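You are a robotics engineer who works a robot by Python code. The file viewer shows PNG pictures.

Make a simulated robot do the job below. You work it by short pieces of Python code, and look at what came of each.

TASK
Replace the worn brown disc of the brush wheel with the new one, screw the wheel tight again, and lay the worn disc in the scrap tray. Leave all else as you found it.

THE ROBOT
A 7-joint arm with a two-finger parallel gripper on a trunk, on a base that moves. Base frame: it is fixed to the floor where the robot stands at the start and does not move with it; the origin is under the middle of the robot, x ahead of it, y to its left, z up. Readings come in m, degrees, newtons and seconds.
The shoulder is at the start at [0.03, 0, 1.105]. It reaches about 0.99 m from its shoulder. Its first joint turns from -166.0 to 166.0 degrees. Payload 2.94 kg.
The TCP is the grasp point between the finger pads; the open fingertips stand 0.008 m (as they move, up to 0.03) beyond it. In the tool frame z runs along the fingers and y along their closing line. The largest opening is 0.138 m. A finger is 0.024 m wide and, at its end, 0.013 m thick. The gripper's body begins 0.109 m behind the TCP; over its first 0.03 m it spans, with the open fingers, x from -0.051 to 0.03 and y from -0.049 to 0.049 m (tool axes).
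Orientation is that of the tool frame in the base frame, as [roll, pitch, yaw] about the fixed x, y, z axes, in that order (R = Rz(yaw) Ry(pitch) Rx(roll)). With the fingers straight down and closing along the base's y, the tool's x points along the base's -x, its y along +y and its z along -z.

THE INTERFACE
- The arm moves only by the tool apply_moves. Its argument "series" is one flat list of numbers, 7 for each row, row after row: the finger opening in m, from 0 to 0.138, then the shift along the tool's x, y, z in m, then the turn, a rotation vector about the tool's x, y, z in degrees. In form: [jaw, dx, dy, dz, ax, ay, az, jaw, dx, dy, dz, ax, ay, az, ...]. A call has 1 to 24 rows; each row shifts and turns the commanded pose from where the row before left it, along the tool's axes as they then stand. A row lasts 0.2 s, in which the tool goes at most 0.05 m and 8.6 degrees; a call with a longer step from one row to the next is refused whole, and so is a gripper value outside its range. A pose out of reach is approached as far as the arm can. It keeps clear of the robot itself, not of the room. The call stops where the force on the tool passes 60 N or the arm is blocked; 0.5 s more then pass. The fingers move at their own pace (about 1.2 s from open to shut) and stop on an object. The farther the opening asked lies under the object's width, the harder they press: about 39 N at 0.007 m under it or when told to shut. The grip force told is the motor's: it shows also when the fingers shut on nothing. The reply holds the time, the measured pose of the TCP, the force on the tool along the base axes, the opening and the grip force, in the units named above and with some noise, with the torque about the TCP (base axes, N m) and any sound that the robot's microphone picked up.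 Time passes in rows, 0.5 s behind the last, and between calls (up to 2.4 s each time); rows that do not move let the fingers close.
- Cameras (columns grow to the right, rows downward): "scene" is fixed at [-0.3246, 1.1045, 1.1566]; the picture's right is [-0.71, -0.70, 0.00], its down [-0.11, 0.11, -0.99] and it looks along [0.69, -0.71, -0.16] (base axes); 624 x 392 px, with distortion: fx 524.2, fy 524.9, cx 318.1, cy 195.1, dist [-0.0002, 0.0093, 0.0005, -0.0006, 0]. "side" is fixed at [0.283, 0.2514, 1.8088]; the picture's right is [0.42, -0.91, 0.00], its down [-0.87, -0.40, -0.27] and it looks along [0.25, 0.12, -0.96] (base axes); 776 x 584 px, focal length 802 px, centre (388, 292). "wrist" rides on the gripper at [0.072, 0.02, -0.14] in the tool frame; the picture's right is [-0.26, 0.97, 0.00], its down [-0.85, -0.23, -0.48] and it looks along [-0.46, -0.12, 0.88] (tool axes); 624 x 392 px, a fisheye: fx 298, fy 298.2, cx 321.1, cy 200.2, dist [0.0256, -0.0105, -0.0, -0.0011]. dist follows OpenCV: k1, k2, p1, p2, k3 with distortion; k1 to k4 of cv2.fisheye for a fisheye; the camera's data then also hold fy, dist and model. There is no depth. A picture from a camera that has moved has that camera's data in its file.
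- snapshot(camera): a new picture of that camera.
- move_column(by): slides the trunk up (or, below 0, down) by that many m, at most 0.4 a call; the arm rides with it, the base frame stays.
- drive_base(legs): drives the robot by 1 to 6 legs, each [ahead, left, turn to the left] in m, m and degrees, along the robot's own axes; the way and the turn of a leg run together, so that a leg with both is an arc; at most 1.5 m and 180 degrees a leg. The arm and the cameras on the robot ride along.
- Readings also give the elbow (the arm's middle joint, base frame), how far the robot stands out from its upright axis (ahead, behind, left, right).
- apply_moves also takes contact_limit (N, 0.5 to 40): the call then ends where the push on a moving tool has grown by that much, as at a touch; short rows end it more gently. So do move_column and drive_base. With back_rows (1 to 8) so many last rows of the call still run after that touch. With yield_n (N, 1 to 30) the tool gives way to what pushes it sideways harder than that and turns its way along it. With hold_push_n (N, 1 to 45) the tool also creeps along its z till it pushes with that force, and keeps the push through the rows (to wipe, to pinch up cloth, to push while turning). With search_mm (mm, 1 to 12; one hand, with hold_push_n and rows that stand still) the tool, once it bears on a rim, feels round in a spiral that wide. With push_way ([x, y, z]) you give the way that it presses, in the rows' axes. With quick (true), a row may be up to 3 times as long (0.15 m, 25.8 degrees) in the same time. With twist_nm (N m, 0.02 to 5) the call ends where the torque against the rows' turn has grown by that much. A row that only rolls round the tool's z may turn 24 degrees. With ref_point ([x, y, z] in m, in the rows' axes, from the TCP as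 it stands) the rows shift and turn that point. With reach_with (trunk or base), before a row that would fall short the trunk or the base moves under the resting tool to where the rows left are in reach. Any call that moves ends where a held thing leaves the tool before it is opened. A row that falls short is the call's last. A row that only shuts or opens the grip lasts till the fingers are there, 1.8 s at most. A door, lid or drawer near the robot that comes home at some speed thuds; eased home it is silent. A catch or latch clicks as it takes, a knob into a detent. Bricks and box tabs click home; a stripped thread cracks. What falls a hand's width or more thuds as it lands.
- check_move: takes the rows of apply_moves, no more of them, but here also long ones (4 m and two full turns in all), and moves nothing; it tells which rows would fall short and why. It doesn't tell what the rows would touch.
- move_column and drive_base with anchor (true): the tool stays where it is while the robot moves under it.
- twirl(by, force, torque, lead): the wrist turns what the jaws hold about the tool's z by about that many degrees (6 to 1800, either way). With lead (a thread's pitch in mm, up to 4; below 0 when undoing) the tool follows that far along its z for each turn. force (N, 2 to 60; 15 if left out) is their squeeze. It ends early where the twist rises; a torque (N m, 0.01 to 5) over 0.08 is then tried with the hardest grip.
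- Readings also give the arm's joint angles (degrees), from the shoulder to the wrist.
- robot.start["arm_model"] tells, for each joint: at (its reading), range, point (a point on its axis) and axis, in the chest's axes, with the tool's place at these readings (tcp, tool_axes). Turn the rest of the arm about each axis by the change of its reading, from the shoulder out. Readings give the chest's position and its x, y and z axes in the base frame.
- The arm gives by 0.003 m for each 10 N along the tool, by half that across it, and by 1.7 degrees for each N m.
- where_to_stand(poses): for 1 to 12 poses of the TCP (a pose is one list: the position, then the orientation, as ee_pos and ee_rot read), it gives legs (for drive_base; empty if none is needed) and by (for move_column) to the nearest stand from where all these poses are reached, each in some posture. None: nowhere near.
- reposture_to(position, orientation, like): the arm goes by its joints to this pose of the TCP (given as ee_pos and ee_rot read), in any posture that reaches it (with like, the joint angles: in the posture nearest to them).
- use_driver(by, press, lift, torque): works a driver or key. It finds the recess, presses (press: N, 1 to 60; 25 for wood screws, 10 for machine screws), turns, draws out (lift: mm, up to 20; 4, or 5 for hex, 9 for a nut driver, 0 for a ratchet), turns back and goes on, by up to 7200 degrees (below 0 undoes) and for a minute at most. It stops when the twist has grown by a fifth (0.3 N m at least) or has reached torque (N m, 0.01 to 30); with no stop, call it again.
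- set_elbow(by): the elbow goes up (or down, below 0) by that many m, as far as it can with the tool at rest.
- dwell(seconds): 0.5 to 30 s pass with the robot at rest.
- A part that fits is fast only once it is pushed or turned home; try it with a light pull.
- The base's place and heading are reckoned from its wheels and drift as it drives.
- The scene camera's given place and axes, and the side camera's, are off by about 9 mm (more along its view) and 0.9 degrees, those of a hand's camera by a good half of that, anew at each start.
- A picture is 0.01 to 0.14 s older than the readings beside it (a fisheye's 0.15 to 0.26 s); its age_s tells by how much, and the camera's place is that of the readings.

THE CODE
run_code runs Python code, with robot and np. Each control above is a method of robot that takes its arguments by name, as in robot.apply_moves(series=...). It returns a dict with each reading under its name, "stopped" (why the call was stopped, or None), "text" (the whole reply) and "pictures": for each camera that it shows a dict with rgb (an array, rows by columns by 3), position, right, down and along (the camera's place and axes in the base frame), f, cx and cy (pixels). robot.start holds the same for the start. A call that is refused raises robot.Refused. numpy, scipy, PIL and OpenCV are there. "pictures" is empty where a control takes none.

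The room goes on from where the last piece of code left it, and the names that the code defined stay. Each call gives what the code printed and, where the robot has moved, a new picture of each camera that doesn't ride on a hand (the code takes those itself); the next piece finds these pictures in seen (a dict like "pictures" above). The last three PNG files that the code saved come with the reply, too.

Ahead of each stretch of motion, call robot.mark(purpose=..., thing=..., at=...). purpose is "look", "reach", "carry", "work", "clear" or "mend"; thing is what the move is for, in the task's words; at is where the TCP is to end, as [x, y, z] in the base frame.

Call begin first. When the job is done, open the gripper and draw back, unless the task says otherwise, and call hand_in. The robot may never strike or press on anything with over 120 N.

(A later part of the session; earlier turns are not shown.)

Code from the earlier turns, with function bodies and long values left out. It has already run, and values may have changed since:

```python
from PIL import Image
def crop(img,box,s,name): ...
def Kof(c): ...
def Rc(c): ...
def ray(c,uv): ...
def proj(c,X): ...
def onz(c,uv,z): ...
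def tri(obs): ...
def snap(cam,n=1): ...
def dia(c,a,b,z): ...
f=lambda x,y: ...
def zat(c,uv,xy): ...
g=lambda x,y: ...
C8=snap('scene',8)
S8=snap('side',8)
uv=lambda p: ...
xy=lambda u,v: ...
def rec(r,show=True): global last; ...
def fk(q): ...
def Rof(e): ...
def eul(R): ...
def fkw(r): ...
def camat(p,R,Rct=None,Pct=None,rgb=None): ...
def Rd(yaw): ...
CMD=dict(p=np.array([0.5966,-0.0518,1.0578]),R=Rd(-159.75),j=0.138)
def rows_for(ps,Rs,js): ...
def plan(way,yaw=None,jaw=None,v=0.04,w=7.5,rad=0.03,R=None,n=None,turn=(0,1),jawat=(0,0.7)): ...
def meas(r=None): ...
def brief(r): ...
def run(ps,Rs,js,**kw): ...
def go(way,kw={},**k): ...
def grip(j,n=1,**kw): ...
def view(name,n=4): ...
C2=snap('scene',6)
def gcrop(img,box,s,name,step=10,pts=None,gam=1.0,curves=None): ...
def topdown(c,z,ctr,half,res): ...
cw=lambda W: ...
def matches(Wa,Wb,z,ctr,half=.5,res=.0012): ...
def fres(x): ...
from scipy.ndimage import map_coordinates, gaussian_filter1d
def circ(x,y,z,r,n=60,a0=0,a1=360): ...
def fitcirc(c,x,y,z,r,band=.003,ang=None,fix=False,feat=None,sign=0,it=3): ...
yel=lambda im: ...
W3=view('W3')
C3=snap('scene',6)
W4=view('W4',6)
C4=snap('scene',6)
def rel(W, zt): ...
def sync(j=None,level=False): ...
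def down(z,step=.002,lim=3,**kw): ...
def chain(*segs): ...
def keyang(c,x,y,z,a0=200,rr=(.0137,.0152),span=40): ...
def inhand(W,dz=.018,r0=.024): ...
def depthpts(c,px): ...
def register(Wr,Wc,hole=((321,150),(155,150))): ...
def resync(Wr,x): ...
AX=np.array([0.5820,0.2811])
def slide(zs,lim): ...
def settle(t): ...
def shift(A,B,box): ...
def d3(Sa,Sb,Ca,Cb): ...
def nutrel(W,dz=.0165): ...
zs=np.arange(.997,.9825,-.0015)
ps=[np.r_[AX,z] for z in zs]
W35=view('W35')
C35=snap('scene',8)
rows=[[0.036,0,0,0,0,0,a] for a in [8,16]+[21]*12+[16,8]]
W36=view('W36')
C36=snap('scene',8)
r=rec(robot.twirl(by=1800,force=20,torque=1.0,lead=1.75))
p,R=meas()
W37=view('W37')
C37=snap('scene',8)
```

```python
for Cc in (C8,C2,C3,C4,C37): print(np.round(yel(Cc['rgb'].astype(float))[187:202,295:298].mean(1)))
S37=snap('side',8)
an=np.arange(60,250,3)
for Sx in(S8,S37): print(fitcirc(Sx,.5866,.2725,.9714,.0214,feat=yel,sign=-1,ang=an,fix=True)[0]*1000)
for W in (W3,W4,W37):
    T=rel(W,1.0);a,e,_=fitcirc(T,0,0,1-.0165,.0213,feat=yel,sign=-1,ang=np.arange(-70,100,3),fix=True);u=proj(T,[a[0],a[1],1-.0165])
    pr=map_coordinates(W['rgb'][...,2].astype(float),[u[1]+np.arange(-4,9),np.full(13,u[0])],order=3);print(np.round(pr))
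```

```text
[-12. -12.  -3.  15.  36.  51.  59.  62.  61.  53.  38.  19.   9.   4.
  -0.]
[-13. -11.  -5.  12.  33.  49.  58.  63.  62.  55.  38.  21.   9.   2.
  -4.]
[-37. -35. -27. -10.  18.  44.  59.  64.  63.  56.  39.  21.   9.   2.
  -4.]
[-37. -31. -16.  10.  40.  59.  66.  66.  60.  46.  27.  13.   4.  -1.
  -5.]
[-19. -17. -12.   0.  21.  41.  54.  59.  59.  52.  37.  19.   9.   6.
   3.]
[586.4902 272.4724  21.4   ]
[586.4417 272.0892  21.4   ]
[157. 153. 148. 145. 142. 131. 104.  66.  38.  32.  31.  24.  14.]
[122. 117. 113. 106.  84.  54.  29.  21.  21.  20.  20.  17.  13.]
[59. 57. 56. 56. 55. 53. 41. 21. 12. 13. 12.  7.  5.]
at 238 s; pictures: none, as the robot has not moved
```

```python
sync(0.065)
p=CMD['p'];END=[*xy(.52,.06),1.10]
robot.mark(purpose='clear',thing='brush wheel',at=END)
r=go([[p[0],p[1],1.07],END],jaw=.138,jawat=(.2,1),rad=.04)
Sf=snap('side',6);Cf=snap('scene',6)
Image.fromarray(np.vstack([gcrop(c['rgb'],(170,125,480,305),4,None,step=0) for c in(C8,Cf)])).save('a.png')
Image.fromarray(np.hstack([gcrop(c['rgb'],(245,180,335,272),8,None,step=0,gam=.8) for c in(C8,Cf)])).save('b.png')
```

```text
t 240.5 pos [0.5695, 0.0921, 1.0994] rot [180.0, 0.5, -139.7] F [-0.1, -0.1, -0.4] T [0.02, 0.0, 0.0] open 0.1378 grip 0.0 stop None
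    {"joints allow a turn about the tool's z of": [0.0, -160.0]}
    meas-cmd mm [ 0.3684 -0.3295 -0.3016] q [-11.2, -7.3, -5.3, 118.6, -0.6, 68.0, -14.0]
at 241 s; pictures: scene, side, a.png, b.png
```

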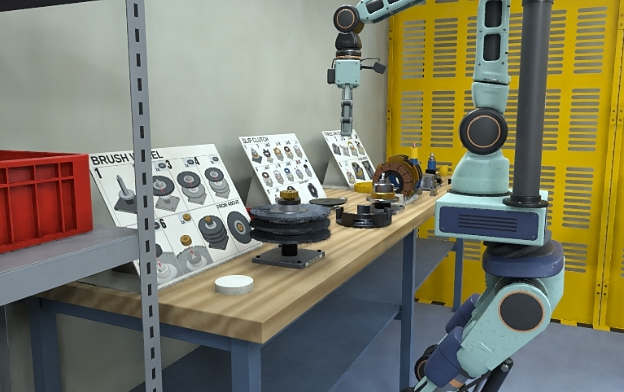

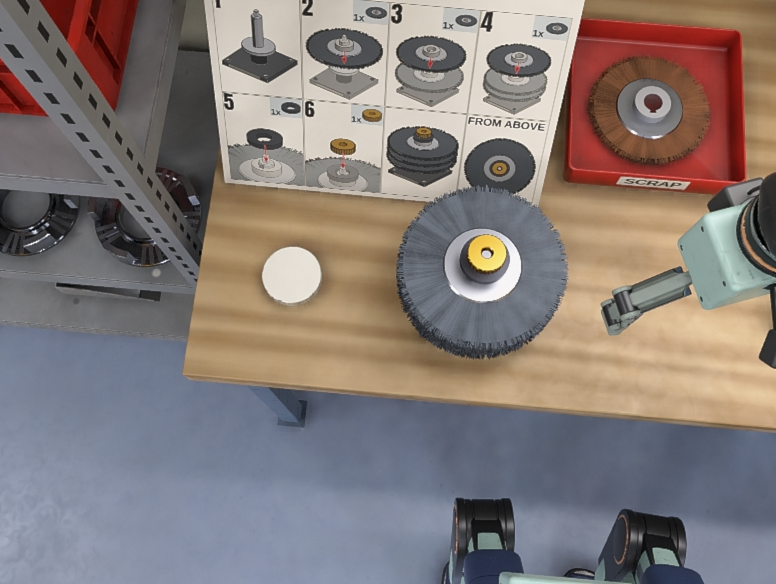

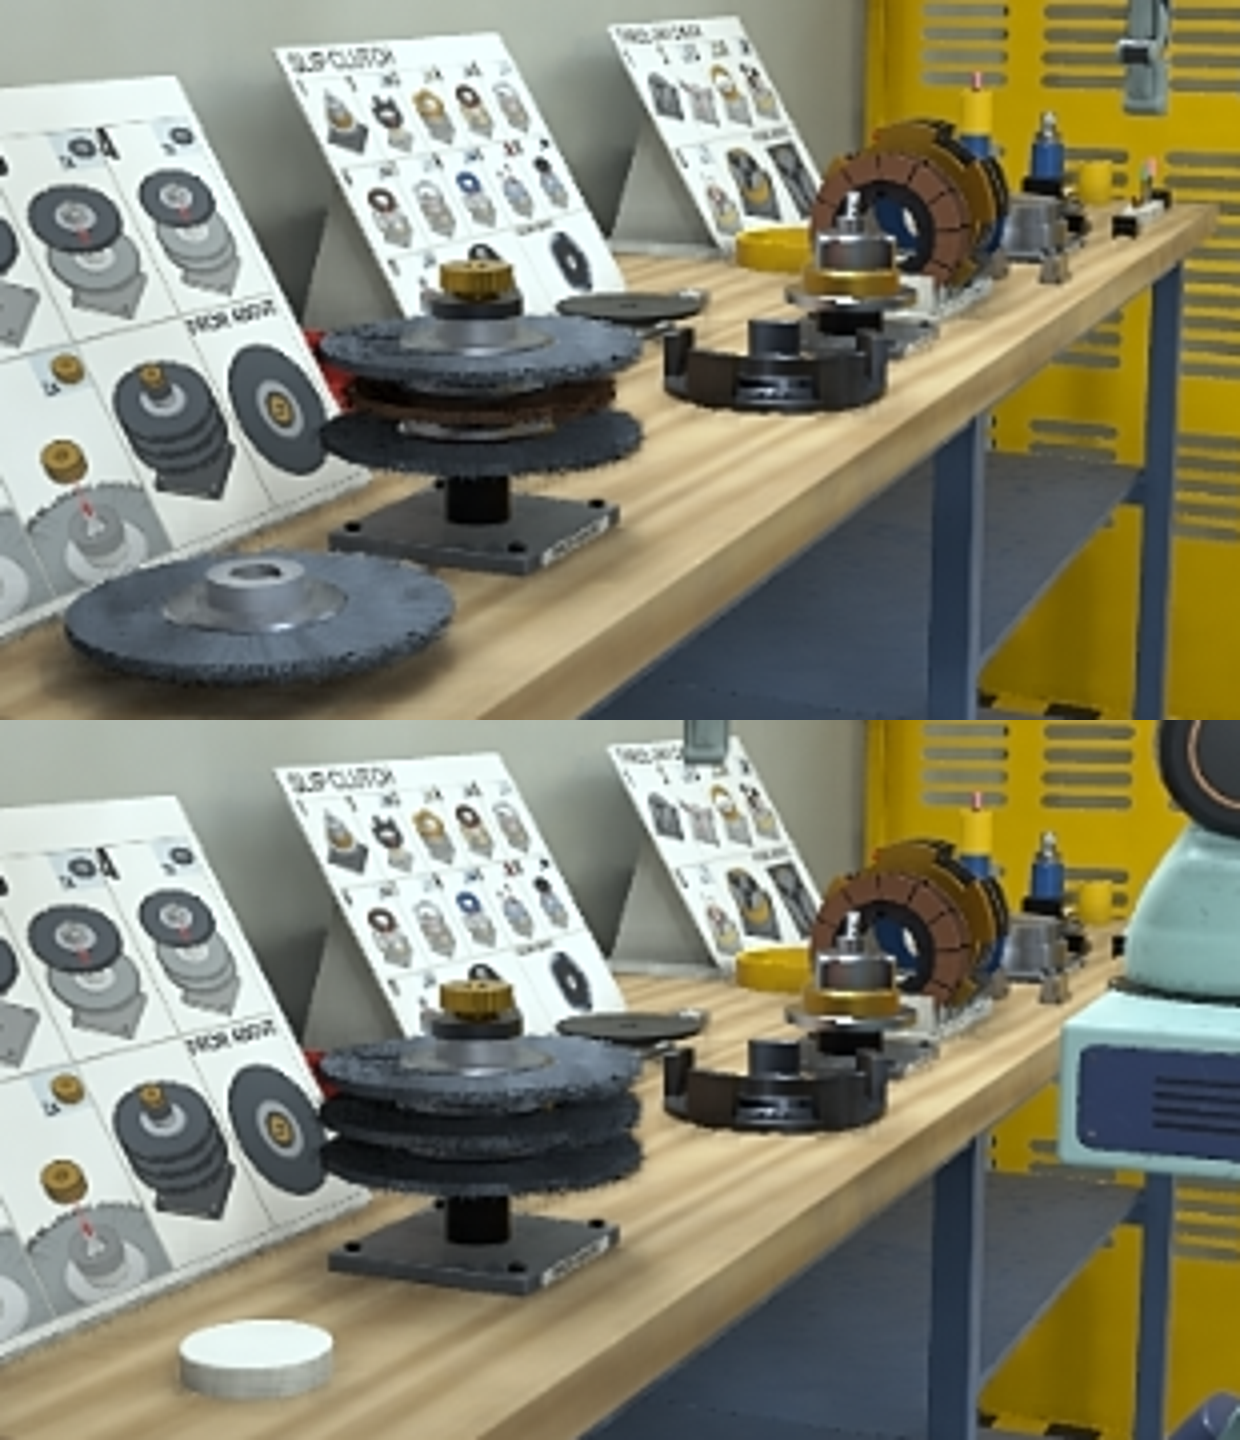

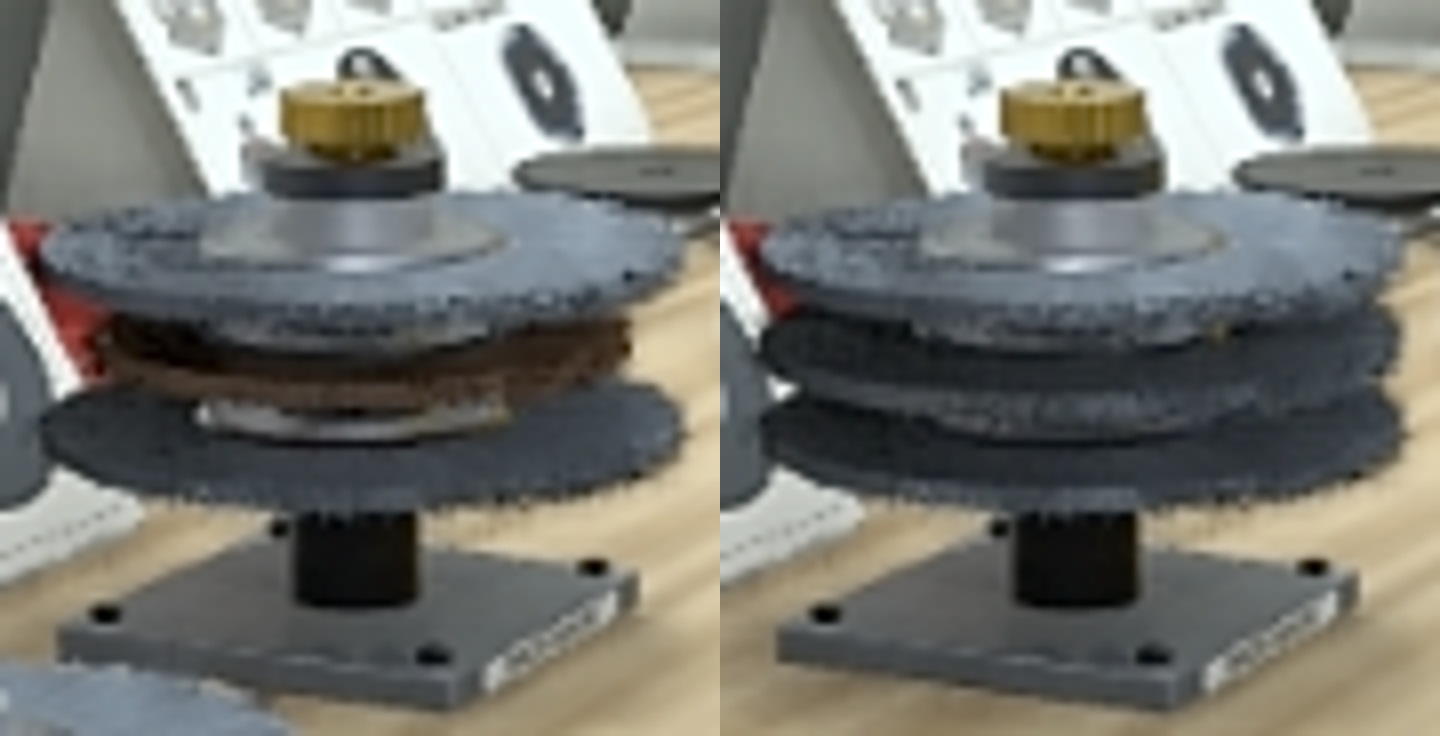

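Request:
hand_in()

```text
Handed in.
```

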